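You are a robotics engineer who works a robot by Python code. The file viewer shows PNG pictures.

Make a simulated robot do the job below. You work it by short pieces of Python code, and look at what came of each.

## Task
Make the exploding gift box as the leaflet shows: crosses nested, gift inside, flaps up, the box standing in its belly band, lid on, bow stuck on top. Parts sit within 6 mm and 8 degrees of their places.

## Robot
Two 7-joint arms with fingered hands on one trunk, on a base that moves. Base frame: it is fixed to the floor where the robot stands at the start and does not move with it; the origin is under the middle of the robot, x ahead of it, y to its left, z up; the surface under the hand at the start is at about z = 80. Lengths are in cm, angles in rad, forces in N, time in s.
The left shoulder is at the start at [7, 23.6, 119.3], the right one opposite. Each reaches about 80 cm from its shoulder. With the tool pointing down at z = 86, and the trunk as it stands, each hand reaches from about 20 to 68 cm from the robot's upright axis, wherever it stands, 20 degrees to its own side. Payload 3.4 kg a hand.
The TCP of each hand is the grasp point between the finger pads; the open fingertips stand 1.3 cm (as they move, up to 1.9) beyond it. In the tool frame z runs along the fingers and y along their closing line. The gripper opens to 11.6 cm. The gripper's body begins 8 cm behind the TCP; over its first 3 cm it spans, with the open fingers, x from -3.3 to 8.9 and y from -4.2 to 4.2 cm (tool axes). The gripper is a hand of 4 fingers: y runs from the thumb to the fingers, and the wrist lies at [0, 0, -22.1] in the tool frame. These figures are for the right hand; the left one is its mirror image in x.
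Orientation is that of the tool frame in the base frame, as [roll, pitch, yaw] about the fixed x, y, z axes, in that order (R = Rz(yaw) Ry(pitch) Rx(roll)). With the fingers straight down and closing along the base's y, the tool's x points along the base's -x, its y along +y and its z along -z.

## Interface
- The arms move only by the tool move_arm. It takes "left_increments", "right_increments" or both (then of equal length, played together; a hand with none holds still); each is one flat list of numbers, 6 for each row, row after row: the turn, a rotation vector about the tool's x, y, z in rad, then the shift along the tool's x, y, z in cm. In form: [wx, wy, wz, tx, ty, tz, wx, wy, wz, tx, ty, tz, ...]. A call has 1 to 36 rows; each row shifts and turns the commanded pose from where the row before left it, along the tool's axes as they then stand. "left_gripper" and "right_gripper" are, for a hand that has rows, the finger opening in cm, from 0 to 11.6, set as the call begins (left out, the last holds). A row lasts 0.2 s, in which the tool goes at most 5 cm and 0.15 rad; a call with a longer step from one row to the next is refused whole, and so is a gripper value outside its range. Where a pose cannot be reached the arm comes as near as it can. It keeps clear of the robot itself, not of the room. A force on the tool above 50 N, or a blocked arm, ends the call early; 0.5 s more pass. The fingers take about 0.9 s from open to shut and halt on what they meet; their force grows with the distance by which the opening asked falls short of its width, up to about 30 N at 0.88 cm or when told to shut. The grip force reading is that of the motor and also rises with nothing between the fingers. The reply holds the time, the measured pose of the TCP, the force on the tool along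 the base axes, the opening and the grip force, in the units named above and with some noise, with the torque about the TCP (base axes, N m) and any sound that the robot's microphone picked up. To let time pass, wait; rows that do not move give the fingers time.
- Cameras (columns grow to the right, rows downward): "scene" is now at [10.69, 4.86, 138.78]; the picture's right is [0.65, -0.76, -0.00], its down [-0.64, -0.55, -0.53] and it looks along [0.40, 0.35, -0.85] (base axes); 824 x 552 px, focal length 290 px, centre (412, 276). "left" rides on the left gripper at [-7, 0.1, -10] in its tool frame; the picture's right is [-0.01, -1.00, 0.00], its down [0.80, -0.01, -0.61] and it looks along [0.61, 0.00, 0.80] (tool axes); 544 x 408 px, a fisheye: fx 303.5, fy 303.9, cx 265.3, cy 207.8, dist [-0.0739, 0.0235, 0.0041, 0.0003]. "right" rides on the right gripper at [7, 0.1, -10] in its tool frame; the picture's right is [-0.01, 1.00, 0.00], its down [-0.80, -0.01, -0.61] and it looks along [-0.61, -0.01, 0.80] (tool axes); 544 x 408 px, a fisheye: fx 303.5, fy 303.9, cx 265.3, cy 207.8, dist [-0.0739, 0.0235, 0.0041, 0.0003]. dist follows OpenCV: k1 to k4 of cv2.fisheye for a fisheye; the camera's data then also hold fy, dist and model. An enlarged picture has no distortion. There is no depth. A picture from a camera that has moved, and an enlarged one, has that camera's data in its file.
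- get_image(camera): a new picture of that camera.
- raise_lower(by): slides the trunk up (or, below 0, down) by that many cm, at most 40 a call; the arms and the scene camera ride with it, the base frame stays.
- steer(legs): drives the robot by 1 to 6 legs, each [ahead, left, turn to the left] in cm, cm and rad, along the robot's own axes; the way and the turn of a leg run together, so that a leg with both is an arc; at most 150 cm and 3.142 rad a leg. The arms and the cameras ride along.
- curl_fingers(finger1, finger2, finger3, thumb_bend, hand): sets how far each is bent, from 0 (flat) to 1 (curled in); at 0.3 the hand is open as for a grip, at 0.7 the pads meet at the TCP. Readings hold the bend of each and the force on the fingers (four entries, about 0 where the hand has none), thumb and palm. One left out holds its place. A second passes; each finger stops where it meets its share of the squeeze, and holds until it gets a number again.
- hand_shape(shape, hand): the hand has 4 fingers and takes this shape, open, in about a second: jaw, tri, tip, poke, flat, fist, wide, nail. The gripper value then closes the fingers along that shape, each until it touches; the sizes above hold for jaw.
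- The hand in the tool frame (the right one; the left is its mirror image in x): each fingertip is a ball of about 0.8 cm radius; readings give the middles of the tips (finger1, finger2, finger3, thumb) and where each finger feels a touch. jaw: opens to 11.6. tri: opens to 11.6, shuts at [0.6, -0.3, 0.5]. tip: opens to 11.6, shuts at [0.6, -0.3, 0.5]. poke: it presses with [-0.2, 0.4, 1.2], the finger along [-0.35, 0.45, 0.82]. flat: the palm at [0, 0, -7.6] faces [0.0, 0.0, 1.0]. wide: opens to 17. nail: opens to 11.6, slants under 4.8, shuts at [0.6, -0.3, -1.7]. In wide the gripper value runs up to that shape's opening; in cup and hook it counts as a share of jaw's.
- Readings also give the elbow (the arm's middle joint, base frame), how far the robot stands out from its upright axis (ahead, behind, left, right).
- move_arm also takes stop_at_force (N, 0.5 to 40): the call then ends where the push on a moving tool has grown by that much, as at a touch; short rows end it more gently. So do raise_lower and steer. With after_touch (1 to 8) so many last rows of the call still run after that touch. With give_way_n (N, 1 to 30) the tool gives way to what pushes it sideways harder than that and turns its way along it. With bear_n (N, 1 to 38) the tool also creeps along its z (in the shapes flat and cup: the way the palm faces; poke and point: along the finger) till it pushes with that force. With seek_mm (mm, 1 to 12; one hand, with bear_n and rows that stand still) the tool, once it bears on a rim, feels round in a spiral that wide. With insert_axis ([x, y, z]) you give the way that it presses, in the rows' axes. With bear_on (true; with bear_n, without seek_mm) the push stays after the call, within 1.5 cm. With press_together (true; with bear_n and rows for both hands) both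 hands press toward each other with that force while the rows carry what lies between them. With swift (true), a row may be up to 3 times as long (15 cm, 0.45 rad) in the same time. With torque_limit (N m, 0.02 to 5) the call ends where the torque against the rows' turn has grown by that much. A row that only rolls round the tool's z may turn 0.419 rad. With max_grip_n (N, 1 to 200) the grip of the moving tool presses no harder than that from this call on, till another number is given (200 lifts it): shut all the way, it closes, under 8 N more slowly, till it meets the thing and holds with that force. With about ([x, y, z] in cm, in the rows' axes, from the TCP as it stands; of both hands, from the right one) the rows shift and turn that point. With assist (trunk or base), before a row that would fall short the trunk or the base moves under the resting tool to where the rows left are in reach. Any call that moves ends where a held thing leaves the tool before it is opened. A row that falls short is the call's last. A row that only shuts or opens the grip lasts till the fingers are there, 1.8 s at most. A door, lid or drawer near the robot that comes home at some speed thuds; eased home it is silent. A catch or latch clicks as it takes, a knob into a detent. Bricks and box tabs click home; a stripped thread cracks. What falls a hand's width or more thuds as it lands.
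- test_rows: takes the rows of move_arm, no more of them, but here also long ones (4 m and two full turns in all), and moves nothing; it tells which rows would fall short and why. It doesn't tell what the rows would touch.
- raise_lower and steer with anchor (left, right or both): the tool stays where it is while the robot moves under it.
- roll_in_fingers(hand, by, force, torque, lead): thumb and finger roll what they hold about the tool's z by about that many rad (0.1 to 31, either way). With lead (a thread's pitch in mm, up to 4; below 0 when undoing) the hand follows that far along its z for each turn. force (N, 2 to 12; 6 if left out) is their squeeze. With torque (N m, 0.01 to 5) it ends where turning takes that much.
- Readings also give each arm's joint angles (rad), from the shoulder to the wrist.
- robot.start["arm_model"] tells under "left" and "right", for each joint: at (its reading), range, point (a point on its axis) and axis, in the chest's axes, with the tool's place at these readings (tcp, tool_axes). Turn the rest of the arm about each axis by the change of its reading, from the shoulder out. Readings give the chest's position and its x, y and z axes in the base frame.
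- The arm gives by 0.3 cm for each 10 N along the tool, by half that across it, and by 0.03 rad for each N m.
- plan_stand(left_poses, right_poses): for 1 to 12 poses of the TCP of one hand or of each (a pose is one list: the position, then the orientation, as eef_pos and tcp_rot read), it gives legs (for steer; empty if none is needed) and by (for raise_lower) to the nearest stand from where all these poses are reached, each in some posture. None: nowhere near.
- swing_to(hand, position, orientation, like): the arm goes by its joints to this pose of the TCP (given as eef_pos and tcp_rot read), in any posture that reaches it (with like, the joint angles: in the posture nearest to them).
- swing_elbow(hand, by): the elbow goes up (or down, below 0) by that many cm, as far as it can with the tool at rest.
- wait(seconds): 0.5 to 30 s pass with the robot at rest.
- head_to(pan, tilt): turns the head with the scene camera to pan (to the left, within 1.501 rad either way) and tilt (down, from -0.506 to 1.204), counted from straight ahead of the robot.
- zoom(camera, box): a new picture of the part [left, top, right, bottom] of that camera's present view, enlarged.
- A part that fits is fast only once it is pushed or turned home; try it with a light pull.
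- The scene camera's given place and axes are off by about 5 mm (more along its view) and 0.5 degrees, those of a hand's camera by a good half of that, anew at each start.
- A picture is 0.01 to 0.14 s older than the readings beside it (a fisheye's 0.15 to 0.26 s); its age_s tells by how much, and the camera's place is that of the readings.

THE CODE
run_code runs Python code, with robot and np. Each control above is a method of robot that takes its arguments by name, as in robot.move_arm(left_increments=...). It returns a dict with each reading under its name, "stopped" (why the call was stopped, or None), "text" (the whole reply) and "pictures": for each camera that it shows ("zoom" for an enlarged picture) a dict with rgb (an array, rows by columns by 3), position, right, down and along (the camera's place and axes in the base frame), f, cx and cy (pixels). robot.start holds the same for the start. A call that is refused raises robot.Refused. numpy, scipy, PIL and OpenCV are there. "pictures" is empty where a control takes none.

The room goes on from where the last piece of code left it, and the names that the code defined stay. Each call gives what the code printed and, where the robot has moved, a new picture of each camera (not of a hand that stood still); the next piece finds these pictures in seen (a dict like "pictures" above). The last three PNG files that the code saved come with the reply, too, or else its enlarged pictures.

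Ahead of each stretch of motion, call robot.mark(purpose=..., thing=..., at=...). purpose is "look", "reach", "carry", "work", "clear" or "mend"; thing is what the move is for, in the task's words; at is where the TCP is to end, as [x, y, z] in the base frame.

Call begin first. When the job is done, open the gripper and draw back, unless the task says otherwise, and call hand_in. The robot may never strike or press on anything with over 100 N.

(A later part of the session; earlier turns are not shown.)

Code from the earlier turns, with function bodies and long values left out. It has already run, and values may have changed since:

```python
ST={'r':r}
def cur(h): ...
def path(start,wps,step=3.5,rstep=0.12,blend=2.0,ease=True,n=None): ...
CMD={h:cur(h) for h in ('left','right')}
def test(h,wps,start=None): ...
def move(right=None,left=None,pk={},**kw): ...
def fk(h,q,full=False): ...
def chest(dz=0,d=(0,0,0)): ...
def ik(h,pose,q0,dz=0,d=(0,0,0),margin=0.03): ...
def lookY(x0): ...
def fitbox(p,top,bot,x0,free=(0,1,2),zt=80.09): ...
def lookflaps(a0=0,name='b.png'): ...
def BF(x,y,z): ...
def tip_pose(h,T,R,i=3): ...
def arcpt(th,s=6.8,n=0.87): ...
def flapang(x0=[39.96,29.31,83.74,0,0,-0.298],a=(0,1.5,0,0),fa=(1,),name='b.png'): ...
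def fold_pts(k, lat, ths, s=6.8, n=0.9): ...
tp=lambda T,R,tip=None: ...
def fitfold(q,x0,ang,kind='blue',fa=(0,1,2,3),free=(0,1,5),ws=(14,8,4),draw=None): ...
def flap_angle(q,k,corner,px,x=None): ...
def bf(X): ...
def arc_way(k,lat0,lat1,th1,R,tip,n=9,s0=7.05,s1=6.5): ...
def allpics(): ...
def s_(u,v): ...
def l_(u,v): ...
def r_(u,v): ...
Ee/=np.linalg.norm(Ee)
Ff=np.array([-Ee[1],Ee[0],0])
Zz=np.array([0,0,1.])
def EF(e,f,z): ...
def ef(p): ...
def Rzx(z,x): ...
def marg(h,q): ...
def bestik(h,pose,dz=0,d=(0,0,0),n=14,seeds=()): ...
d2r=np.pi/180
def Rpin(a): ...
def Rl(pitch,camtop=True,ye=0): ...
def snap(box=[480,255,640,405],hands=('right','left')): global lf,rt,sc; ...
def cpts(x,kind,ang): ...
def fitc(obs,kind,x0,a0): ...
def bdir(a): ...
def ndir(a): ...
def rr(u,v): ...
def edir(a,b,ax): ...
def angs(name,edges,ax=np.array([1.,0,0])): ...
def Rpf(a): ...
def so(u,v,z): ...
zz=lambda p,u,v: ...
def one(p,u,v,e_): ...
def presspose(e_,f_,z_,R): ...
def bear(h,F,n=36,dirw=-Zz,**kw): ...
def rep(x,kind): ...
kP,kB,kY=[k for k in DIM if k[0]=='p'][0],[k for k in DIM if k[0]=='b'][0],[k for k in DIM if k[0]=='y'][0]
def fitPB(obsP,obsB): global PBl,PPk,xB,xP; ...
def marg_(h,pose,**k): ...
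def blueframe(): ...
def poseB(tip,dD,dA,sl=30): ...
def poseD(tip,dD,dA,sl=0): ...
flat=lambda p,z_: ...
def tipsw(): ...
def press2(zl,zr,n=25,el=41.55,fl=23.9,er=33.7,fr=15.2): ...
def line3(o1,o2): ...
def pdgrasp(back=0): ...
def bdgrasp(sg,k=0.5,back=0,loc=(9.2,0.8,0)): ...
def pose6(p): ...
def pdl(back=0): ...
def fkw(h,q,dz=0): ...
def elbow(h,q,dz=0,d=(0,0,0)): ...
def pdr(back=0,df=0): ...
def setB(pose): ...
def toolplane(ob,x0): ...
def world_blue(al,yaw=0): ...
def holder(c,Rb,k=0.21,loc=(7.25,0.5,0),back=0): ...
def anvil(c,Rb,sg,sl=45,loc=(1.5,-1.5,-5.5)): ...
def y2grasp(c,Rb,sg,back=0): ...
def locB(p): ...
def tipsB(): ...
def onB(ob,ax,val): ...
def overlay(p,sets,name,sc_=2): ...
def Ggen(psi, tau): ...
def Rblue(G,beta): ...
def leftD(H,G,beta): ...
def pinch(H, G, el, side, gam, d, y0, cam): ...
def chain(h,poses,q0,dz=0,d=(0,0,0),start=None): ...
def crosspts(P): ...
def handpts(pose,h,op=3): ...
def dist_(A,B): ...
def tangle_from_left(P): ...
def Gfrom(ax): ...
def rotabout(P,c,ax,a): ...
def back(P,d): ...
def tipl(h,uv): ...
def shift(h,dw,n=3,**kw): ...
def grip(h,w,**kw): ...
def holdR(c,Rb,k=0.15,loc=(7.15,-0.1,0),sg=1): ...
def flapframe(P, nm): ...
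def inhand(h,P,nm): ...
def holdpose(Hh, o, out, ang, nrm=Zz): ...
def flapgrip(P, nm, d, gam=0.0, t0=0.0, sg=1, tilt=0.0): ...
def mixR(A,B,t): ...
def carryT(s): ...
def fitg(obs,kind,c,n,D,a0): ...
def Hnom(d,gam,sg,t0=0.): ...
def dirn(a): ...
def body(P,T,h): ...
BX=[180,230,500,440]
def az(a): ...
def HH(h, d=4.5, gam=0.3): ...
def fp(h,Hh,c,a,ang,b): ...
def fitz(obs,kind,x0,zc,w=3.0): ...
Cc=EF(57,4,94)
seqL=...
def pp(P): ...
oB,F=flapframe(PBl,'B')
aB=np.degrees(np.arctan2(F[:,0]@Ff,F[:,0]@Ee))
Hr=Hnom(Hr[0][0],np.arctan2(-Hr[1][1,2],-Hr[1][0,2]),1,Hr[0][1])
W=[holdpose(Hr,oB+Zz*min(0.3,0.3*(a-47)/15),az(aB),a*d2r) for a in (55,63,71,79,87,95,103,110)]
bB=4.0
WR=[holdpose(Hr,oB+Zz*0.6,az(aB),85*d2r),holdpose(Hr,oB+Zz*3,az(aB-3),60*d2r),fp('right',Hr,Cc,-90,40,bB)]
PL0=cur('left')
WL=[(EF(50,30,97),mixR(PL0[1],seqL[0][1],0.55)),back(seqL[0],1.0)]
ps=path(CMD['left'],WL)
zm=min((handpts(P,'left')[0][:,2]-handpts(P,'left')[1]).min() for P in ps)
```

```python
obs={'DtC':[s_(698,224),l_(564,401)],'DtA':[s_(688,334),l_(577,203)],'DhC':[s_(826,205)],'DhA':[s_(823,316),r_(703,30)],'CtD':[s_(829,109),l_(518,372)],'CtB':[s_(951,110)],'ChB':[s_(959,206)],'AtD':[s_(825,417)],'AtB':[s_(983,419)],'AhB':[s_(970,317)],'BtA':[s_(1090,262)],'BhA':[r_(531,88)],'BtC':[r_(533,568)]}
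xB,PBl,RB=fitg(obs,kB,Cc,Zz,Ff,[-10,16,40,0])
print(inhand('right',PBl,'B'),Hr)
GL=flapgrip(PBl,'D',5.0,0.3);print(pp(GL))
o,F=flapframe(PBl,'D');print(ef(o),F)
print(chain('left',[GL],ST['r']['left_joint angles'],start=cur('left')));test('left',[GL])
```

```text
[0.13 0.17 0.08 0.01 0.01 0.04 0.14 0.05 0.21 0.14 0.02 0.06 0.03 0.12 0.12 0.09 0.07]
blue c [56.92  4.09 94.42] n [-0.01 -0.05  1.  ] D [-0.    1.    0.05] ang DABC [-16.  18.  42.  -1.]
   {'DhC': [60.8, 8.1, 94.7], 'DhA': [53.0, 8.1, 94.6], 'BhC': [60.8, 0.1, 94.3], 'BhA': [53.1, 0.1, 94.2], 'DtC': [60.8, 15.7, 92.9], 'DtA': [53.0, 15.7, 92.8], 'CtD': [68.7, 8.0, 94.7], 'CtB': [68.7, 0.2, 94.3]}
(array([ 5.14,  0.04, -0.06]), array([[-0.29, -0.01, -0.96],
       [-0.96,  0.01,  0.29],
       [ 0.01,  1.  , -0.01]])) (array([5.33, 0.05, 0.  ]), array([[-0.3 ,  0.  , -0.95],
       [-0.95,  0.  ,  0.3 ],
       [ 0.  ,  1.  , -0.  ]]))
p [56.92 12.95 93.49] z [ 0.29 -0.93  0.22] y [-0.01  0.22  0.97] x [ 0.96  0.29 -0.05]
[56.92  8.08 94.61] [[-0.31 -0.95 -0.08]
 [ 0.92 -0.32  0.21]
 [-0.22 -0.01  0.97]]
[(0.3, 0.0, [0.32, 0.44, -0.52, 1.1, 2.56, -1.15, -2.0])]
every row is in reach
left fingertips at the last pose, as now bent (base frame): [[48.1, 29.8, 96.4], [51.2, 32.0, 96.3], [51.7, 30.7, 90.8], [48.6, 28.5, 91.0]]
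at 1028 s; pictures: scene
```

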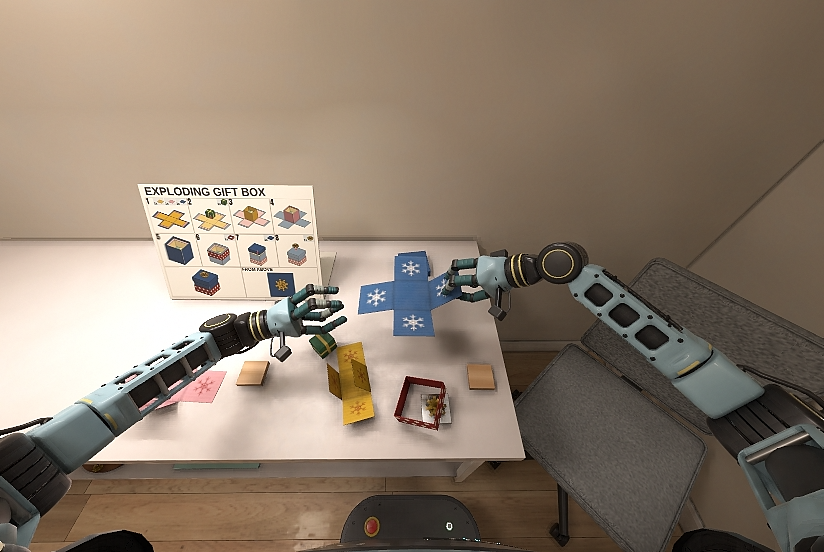

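```python
Hl=HH('left',5.0);oD=EF(56.92,8.08,94.3)
GL=holdpose(Hl,oD,Ff,0.)
robot.mark(purpose='reach',thing='blue cross (left flap)',at=list(map(float,GL[0])))
move(left=[(back(GL,3)[0]-0.4*Zz,GL[1]),GL],pk=dict(step=2.5))
grip('left',0,max_grip_n=14)
S=snap(BX);print(ST['r']['right_force'])
```

```text
t 1029.9 stopped None
left pos [49.63, 30.69, 94.33] rot [1.566, 0.0, 0.627] F [-0.7, 0.0, 0.4] T [-0.01, -0.01, 0.03] w 4.01 gf 0.1 ff [0.0, 0.1, 0.0, 0.0, 0.0, 0.0]
   tips [[-1.83, 2.82, 0.41], [1.87, 2.73, 0.37], [1.8, -2.77, 0.49], [-1.88, -2.81, 0.51]] q [0.337, 0.656, -0.656, 1.379, 2.51, -0.894, -1.876] elbow [7.57, 48.68, 103.22]
  + right_touch : [[2.03, 0.12, 0.46], [-1.88, 0.04, 0.35], [-1.89, 0.0, 0.38], [1.91, 0.04, 0.23]]
  + left joints allow a turn about the tool's z of : [1.222, -5.061]
left w 0.01 [11.8, 11.1, 10.8, 0.1, 12.3, 0.0] F [-0.2, -0.4, -0.6] None
[0.4, 1.0, -0.5]
at 1032 s; pictures: scene, left, scene.png, right.png, left.png
```

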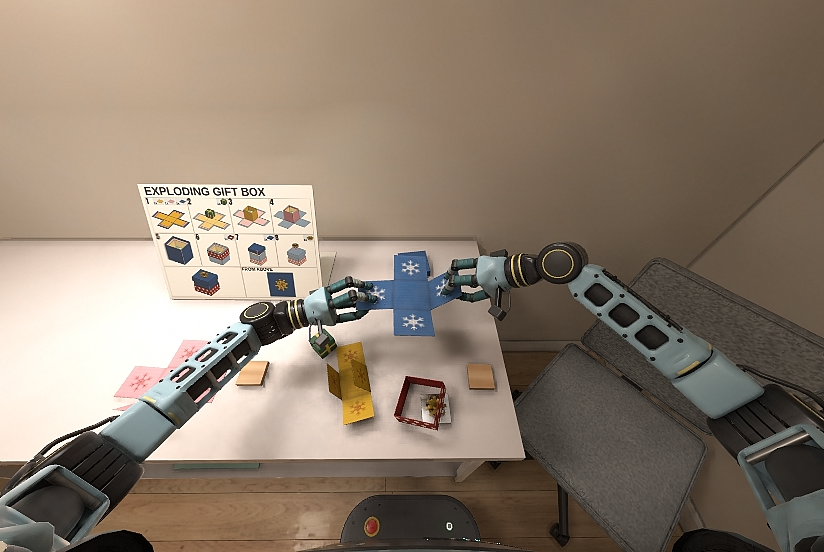

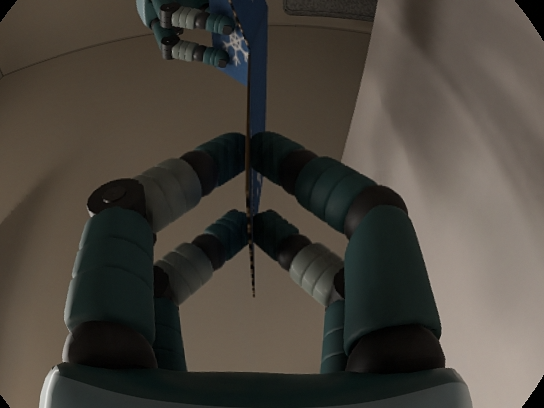

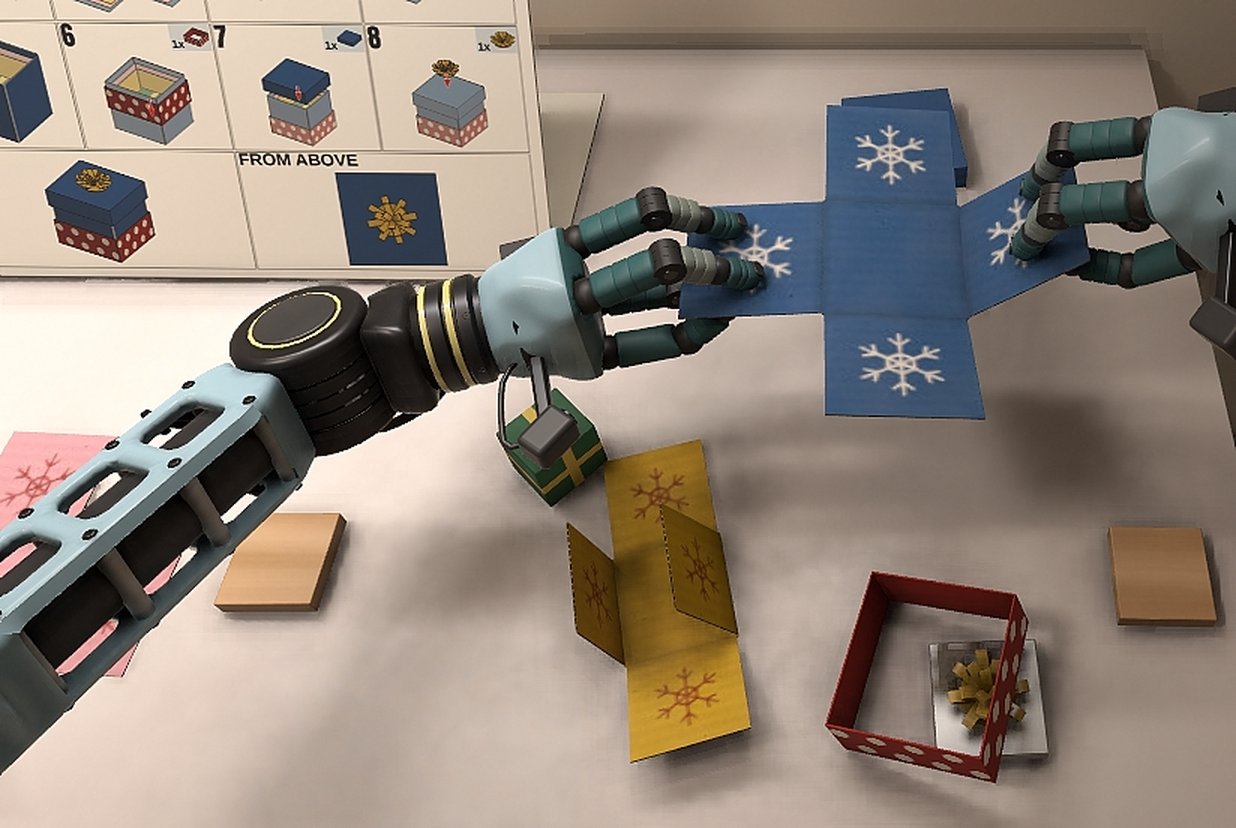

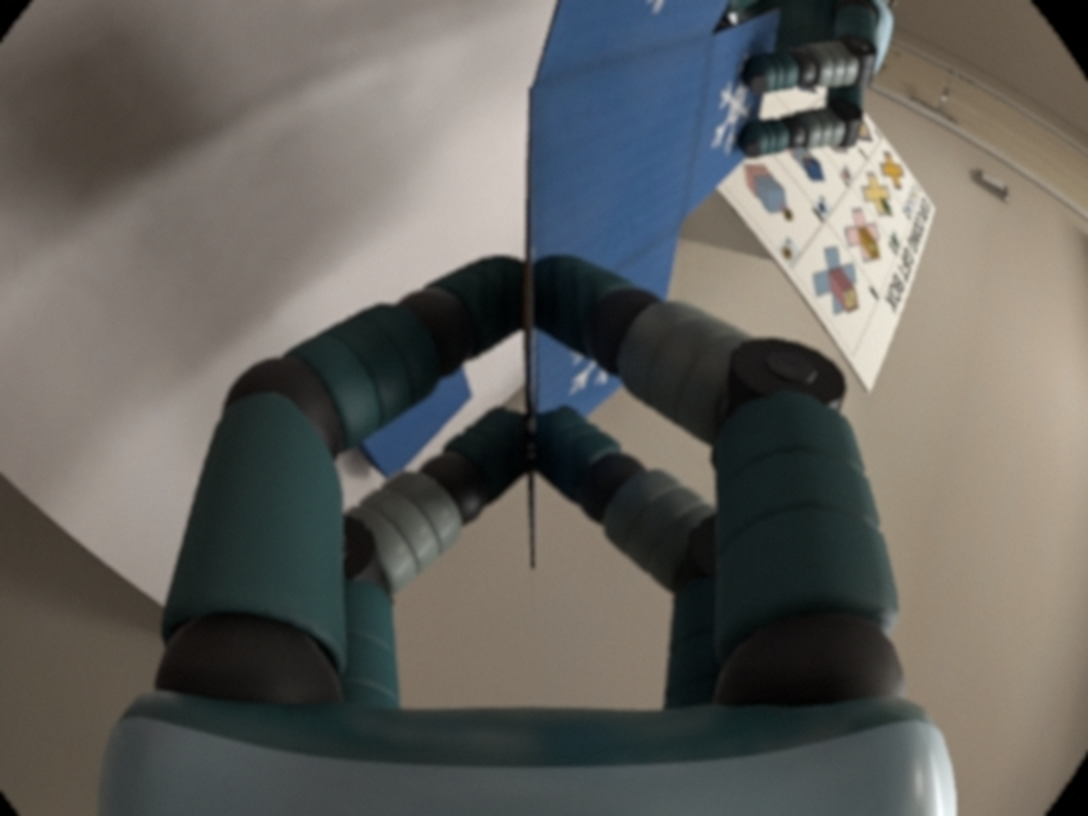

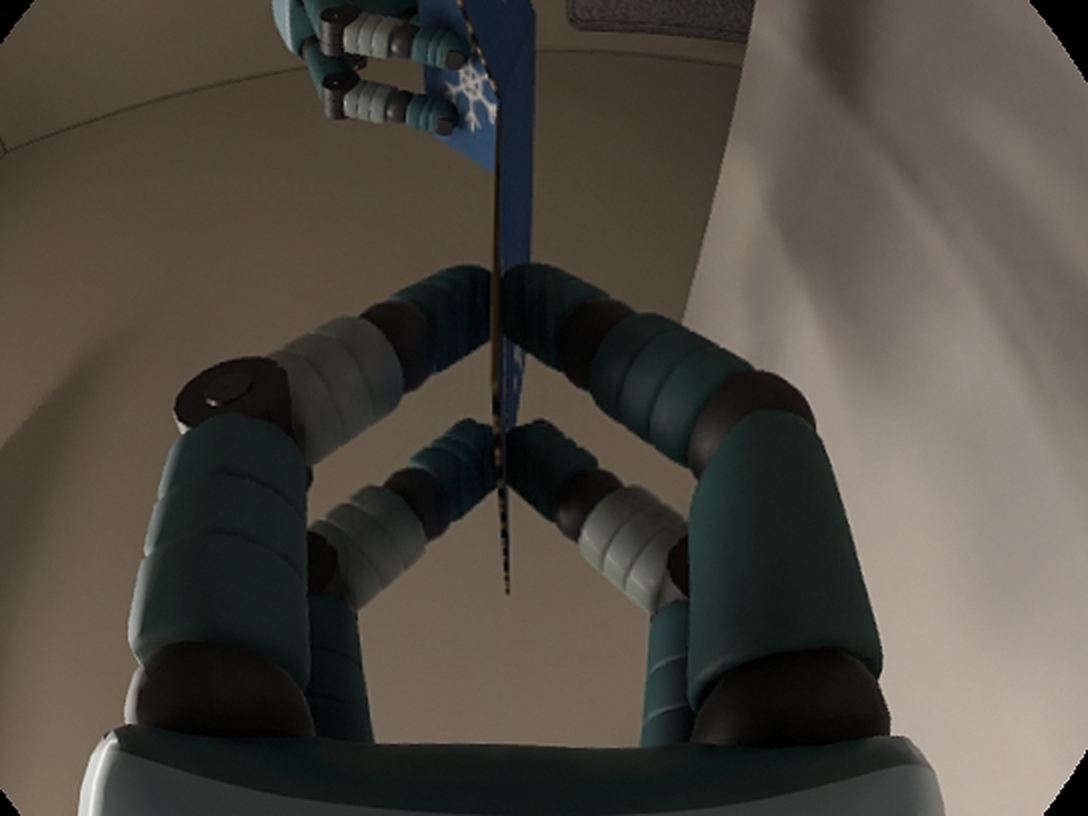

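```python
print(ST['r']['left_fingertips'],ST['r'].get('left_touch'))
obs={'DtC':[l_(507,594)],'DtA':[s_(678,318),r_(779,11)],'DhC':[s_(822,201)],'DhA':[s_(822,313),r_(714,33),l_(497,96)],'CtD':[s_(826,106)],'CtB':[s_(948,108)],'ChB':[s_(958,205)],'AtD':[s_(825,414)],'AtB':[s_(984,418)],'AhB':[s_(970,317)],'BtA':[s_(1090,262)],'BhA':[r_(531,88)],'BtC':[r_(533,568)]}
xB,PBl,RB=fitg(obs,kB,Cc,Zz,Ff,[-3,16,40,0])
print(inhand('right',PBl,'B'));print(inhand('left',PBl,'D'))
o,F=flapframe(PBl,'D');print(ef(o),F)
```

```text
[[-1.86, 0.95, 0.31], [1.96, 0.81, 0.36], [1.95, -0.34, 0.32], [-1.86, -0.38, 0.38]] [[-1.86, 0.27, 0.44], [1.9, 0.34, 0.32], [1.83, 0.2, 0.34], [-1.92, 0.28, 0.31]]
[0.04 0.07 0.12 0.09 0.02 0.1  0.2  0.1  0.14 0.08 0.02 0.04 0.2  0.11 0.11 0.05]
blue c [56.83  4.17 94.64] n [-0.02 -0.09  1.  ] D [-0.01  1.    0.09] ang DABC [-8. 19. 44.  0.]
   {'DhC': [60.7, 8.2, 95.1], 'DhA': [52.9, 8.1, 95.0], 'BhC': [60.7, 0.2, 94.3], 'BhA': [53.0, 0.2, 94.2], 'DtC': [60.6, 16.0, 94.8], 'DtA': [52.9, 15.9, 94.6], 'CtD': [68.6, 8.1, 95.2], 'CtB': [68.6, 0.4, 94.5]}
(array([ 5.14,  0.08, -0.07]), array([[-0.29, -0.03, -0.96],
       [-0.96,  0.02,  0.29],
       [ 0.01,  1.  , -0.03]]))
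(array([ 5.06, -0.08, -0.47]), array([[ 0.29, -0.04, -0.96],
       [-0.96, -0.02, -0.29],
       [-0.  ,  1.  , -0.04]]))
[56.79  8.14 95.01] [[-0.33 -0.94 -0.03]
 [ 0.94 -0.33  0.03]
 [-0.04 -0.02  1.  ]]
at 1032 s; pictures: none, as the robot has not moved
```

```python
def foldpath(h,o,t,a0,a1,dz=np.zeros(3),n=8,P0=None):
    # rotate the hand about the hinge (point o, direction t = flap's t axis) from flap angle a0 to a1 (deg); dz shifts the hinge on the way
    P0=P0 or CMD[h];out=[]
    for s in np.linspace(0,1,n+1)[1:]:
        P=rotabout(P0,o,-np.array(t),(a1-a0)*d2r*s);out.append((P[0]+np.array(dz)*min(1,2*s),P[1]))
    return out
oD=EF(56.8,8.1,94.85);tD=-Ee
W=foldpath('left',oD,tD,-2,110,dz=-0.65*Zz)
print(pp(W[-1]),dist_(handpts(W[-1],'left',0),handpts(cur('right'),'right',0)))
print(chain('left',W[1::2],ST['r']['left_joint angles'],start=cur('left')));test('left',W)
```

```text
p [56.92  6.74 99.02] z [ 0.3   0.36 -0.89] y [-0.   -0.93 -0.37] x [ 0.96 -0.11  0.27] 3.317027754975229
[(0.79, 0.0, [0.66, 0.92, -0.97, 1.72, 1.94, -0.64, -1.2]), (0.66, 0.0, [0.98, 0.82, -1.13, 1.86, 1.27, -1.01, -0.54]), (0.51, 0.0, [1.25, 0.5, -1.32, 1.73, 1.06, -1.5, -0.35]), (0.3, 0.0, [1.55, 0.07, -1.71, 1.36, 1.19, -1.71, -0.31])]
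every row is in reach
left fingertips at the last pose, as now bent (base frame): [[50.2, 23.7, 97.9], [53.7, 24.5, 99.1], [53.4, 25.5, 99.5], [49.8, 24.7, 98.4]]
at 1032 s; pictures: scene
```

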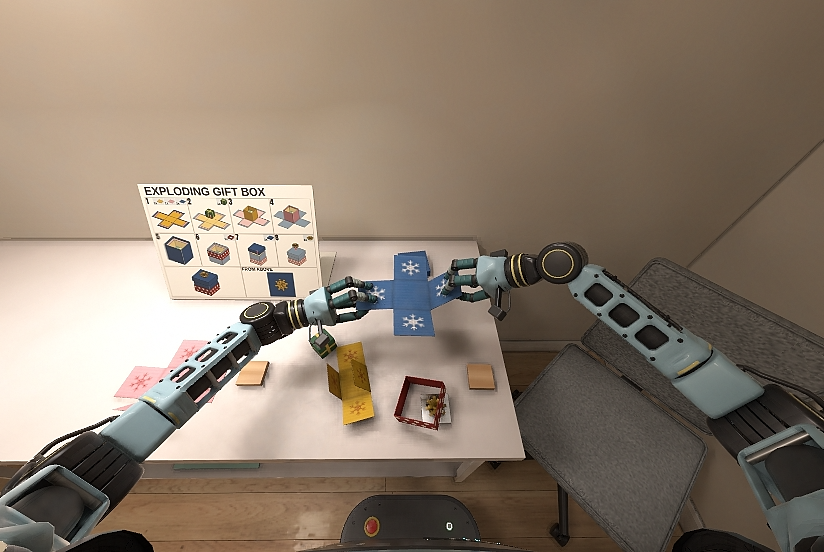

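```python
robot.mark(purpose='work',thing='blue cross: crease the left flap',at=list(map(float,W[-1][0])))
r=move(left=W,pk=dict(blend=0.3,rstep=0.11),stop_at_force=12);print(r['right_force'])
S=snap(BX)
```

```text
t 1037.5 stopped None
left pos [51.58, 24.79, 99.14] rot [-2.741, -0.28, 0.212] F [1.6, 0.6, 0.7] T [-0.06, -0.07, 0.07] w 0.01 gf 14.1 ff [12.9, 9.7, 10.5, 0.0, 11.4, 0.0]
   tips [[-1.86, 0.95, 0.31], [1.96, 0.81, 0.36], [1.92, -0.47, 0.3], [-1.87, -0.29, 0.34]] q [1.456, 0.089, -1.602, 1.386, 1.07, -1.791, -0.332] elbow [28.84, 39.08, 121.18]
  + left_touch : [[-1.86, 0.41, 0.38], [1.81, 0.2, 0.27], [1.93, 0.18, 0.34], [-1.88, 0.27, 0.27]]
  + right_touch : [[1.88, 0.13, 0.42], [-1.92, 0.08, 0.35], [-1.8, 0.02, 0.43], [1.91, -0.03, 0.36]]
  + left joints allow a turn about the tool's z of : [2.618, -3.491]
[-0.8, 0.5, 0.0]
at 1037 s; pictures: scene, left, scene.png, right.png, left.png
```

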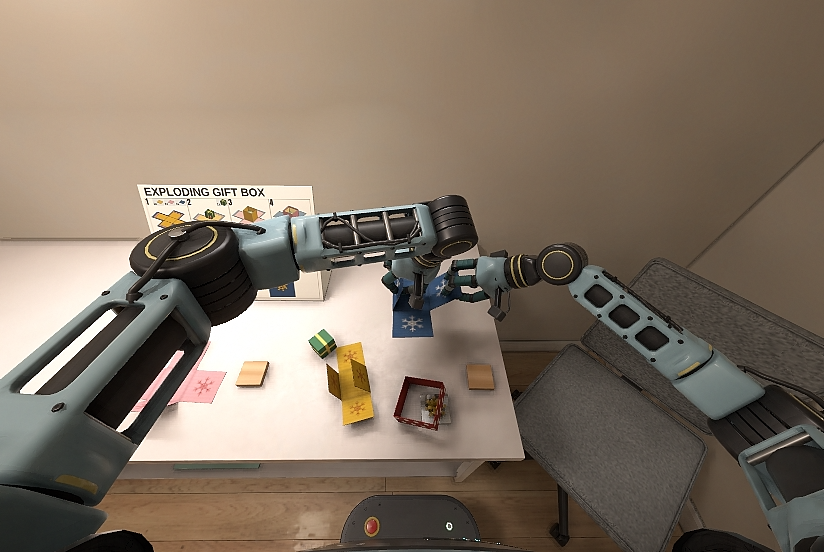

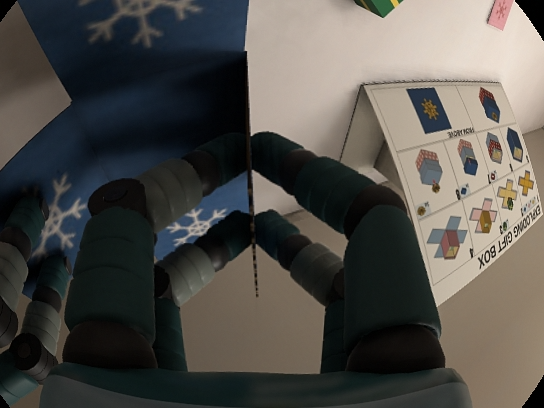

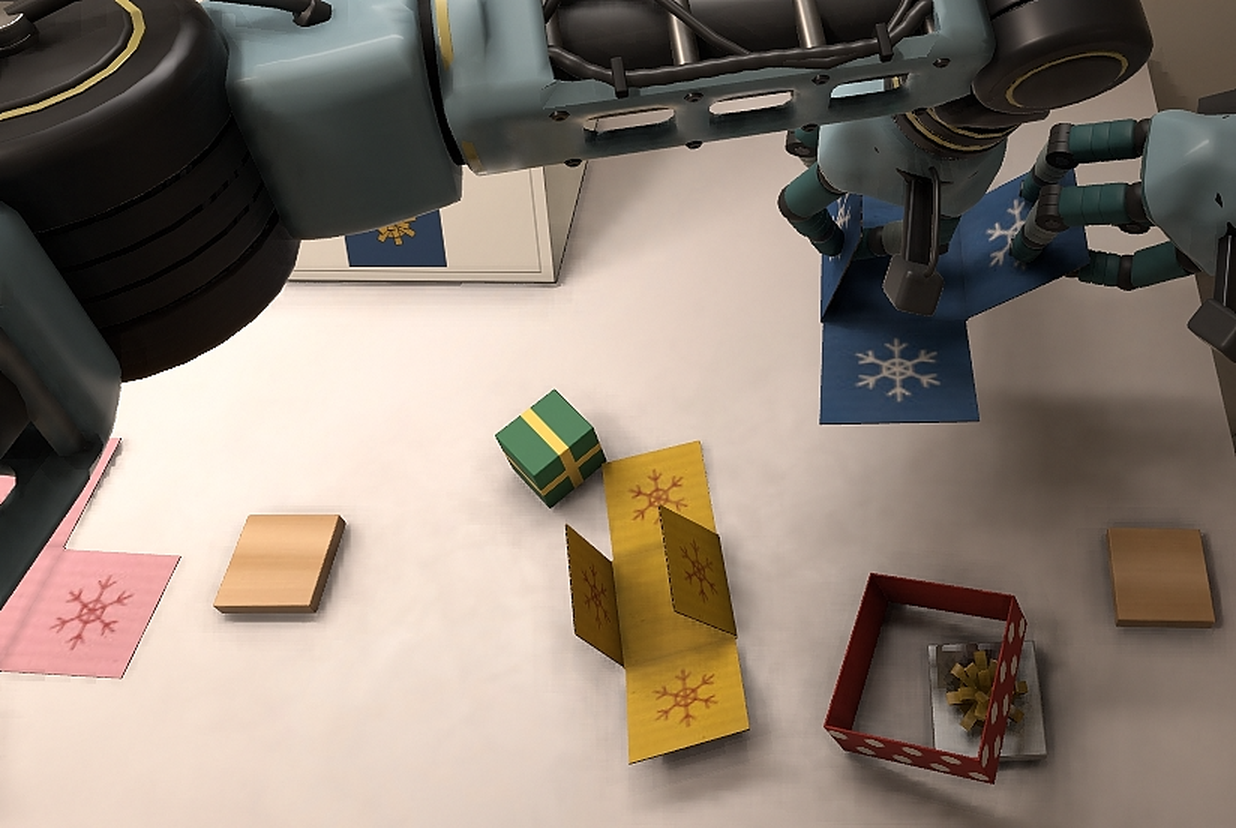

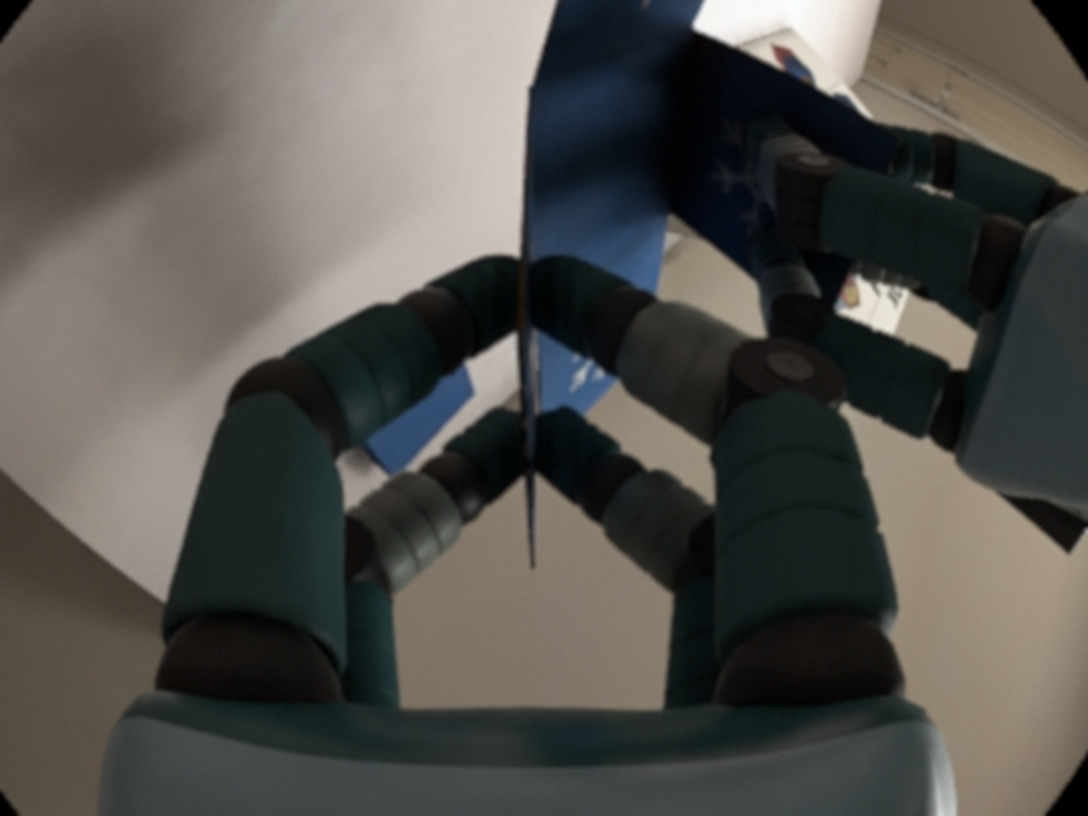

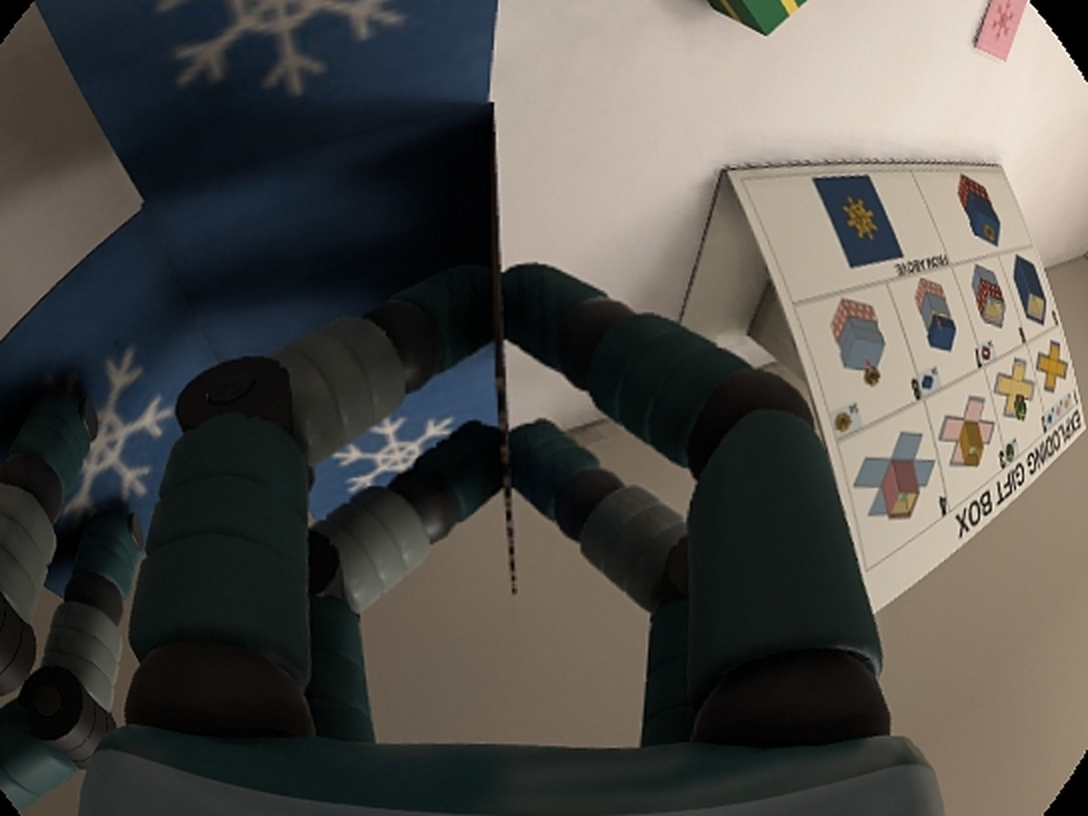

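```python
oD2=oD-0.65*Zz
W=foldpath('left',oD2,tD,110,41)
robot.mark(purpose='work',thing='blue cross: ease the left flap back',at=list(map(float,W[-1][0])))
r=move(left=W,pk=dict(blend=0.3,rstep=0.13));print(r['right_force'])
robot.mark(purpose='clear',thing='blue cross (right flap)',at=list(map(float,back(CMD['right'],5.5)[0])))
grip('right',3.0)
S=snap(BX)
```

```text
t 1040.7 stopped None
left pos [49.81, 29.77, 97.07] rot [2.295, -0.203, 0.548] F [-0.6, 0.8, -0.2] T [0.06, 0.0, -0.05] w 0.01 gf 13.6 ff [11.7, 10.5, 9.6, 0.0, 12.8, 0.0]
   tips [[-1.88, 0.87, 0.3], [1.94, 0.68, 0.21], [1.8, -0.34, 0.44], [-1.87, -0.29, 0.34]] q [0.963, 0.949, -1.223, 1.845, 1.557, -0.7, -0.75] elbow [11.2, 55.81, 114.66]
  + left_touch : [[-1.84, 0.18, 0.4], [1.75, 0.17, 0.28], [1.88, 0.07, 0.27], [-1.93, 0.22, 0.33]]
  + right_touch : [[1.85, 0.02, 0.34], [-1.9, 0.13, 0.37], [-1.94, 0.0, 0.36], [1.85, -0.1, 0.38]]
  + left joints allow a turn about the tool's z of : [2.269, -3.665]
[0.5, -0.5, -1.1]
right w 3.13 [0.0, 0.1, 0.1, 0.0, 0.0, 0.0] F [0.0, -0.2, 0.8] None
at 1043 s; pictures: scene, right, left, scene.png, right.png, left.png
```

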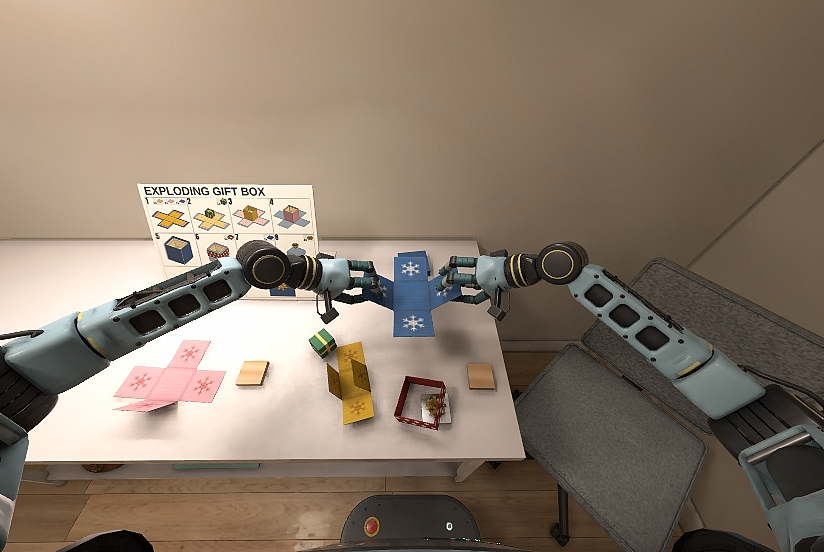

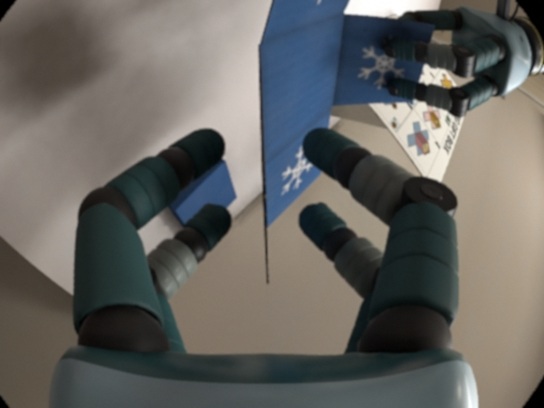

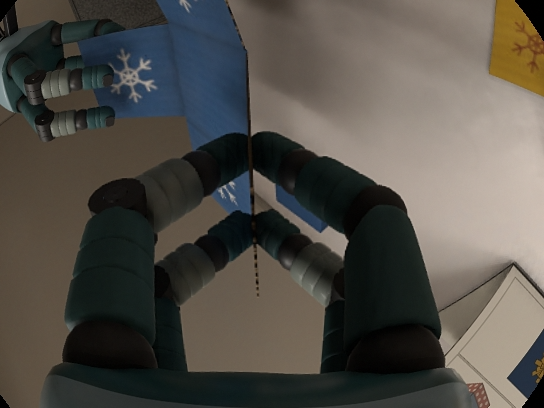

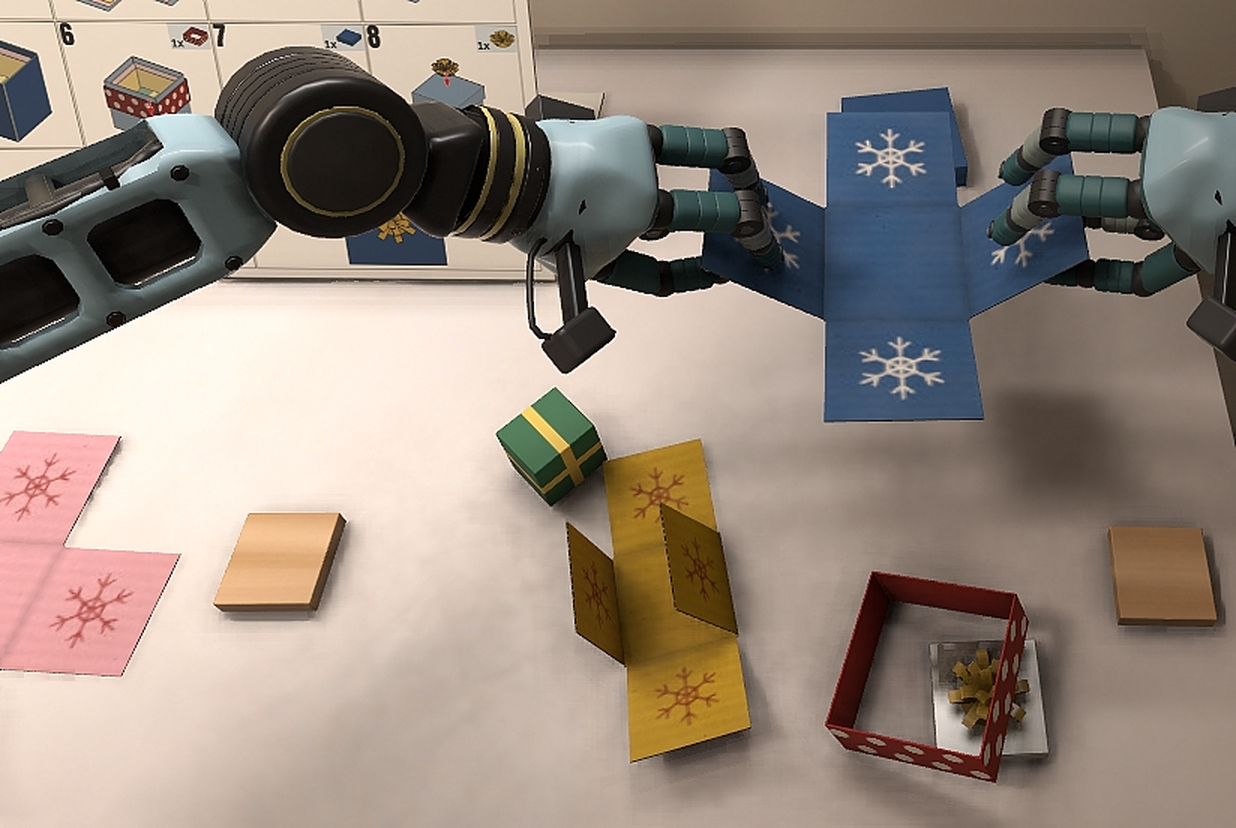

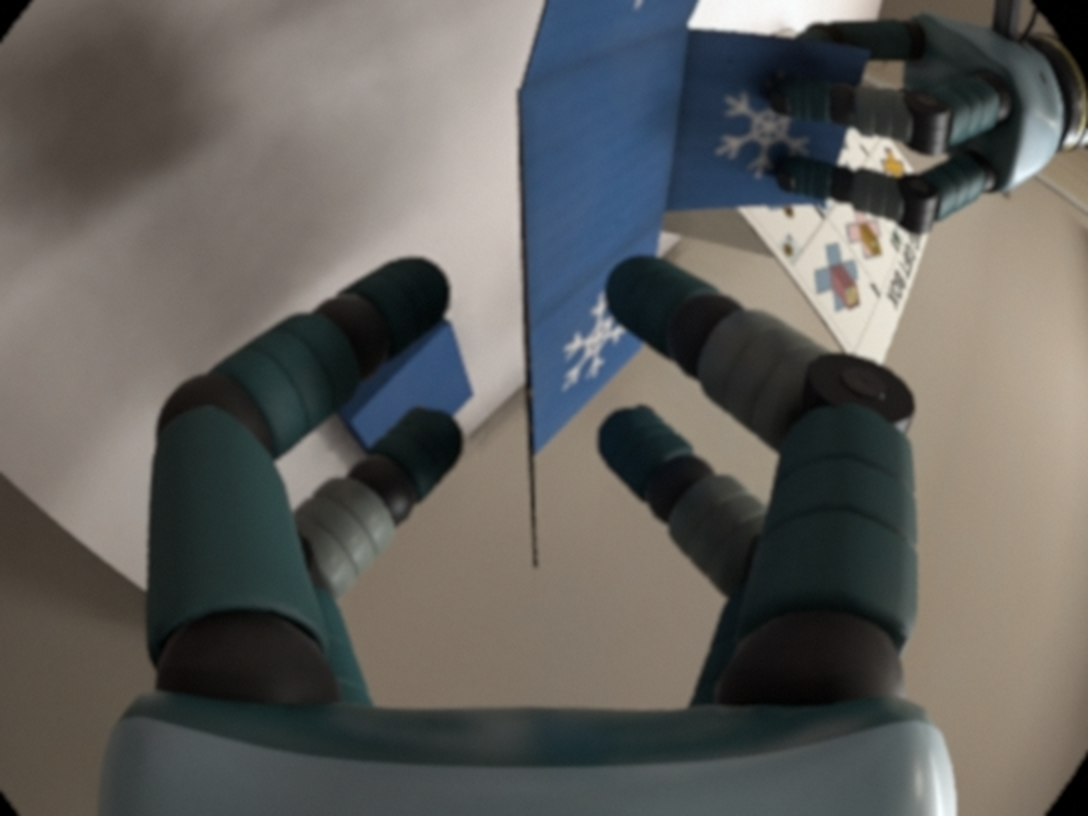

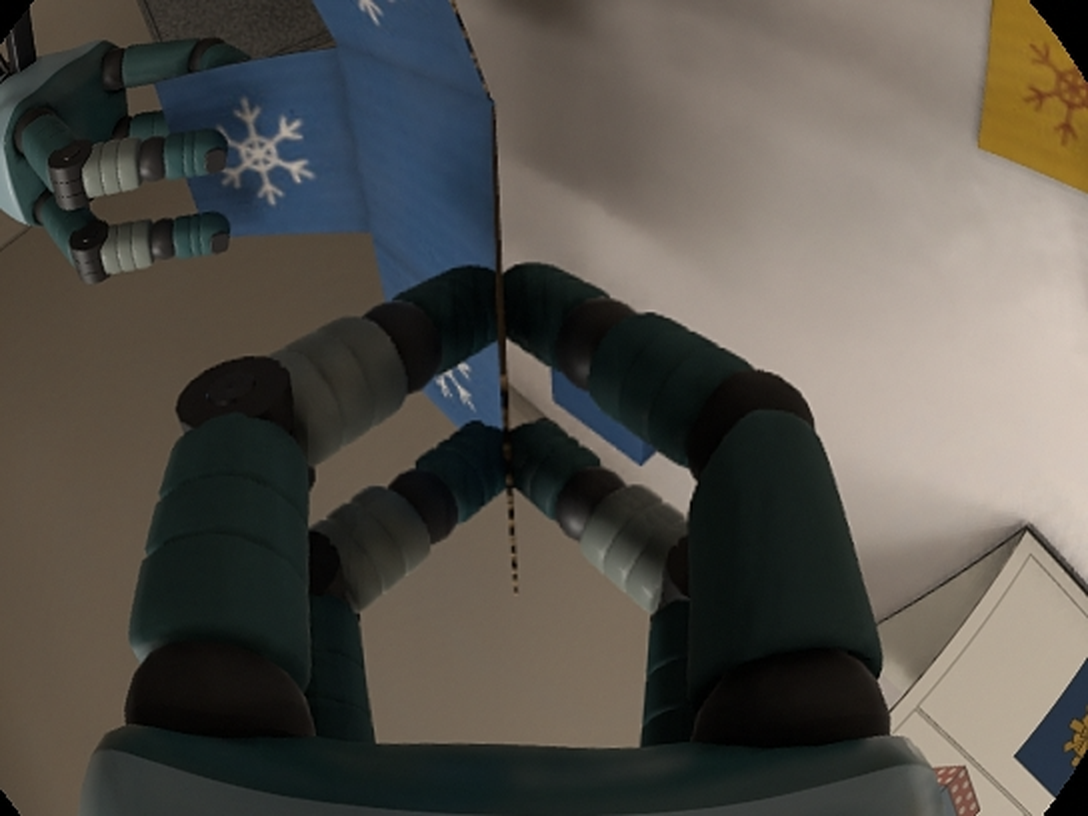

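```python
ST['r']=robot.wait(seconds=3)
S=snap(BX)
obs={'DtC':[l_(516,592)],'DtA':[s_(702,266),r_(869,49)],'DhC':[s_(825,208),r_(667,211)],'DhA':[s_(825,318),r_(688,30),l_(492,100)],'CtD':[s_(827,112)],'CtB':[s_(950,112)],'ChB':[s_(959,208)],'AtD':[s_(825,421)],'AtB':[s_(983,419)],'AhB':[s_(970,318)],'BtA':[s_(1089,260),l_(156,82)],'BhA':[r_(520,92)],'BtC':[r_(535,567)]}
xB,PBl,RB=fitg(obs,kB,Cc,Zz,Ff,[40,16,40,0])
```

```text
[0.11 0.05 0.1  0.04 0.09 0.04 0.02 0.09 0.05 0.02 0.07 0.01 0.1  0.09 0.1  0.15 0.07 0.01]
blue c [56.77  4.07 94.29] n [-0.01 -0.03  1.  ] D [-0.01  1.    0.03] ang DABC [37. 18. 43.  0.]
   {'DhC': [60.6, 8.1, 94.4], 'DhA': [52.8, 8.0, 94.4], 'BhC': [60.7, 0.1, 94.2], 'BhA': [53.0, 0.0, 94.1], 'DtC': [60.5, 14.1, 99.4], 'DtA': [52.8, 14.0, 99.3], 'CtD': [68.5, 8.1, 94.6], 'CtB': [68.6, 0.3, 94.3]}
at 1046 s; pictures: scene, scene.png, right.png, left.png
```

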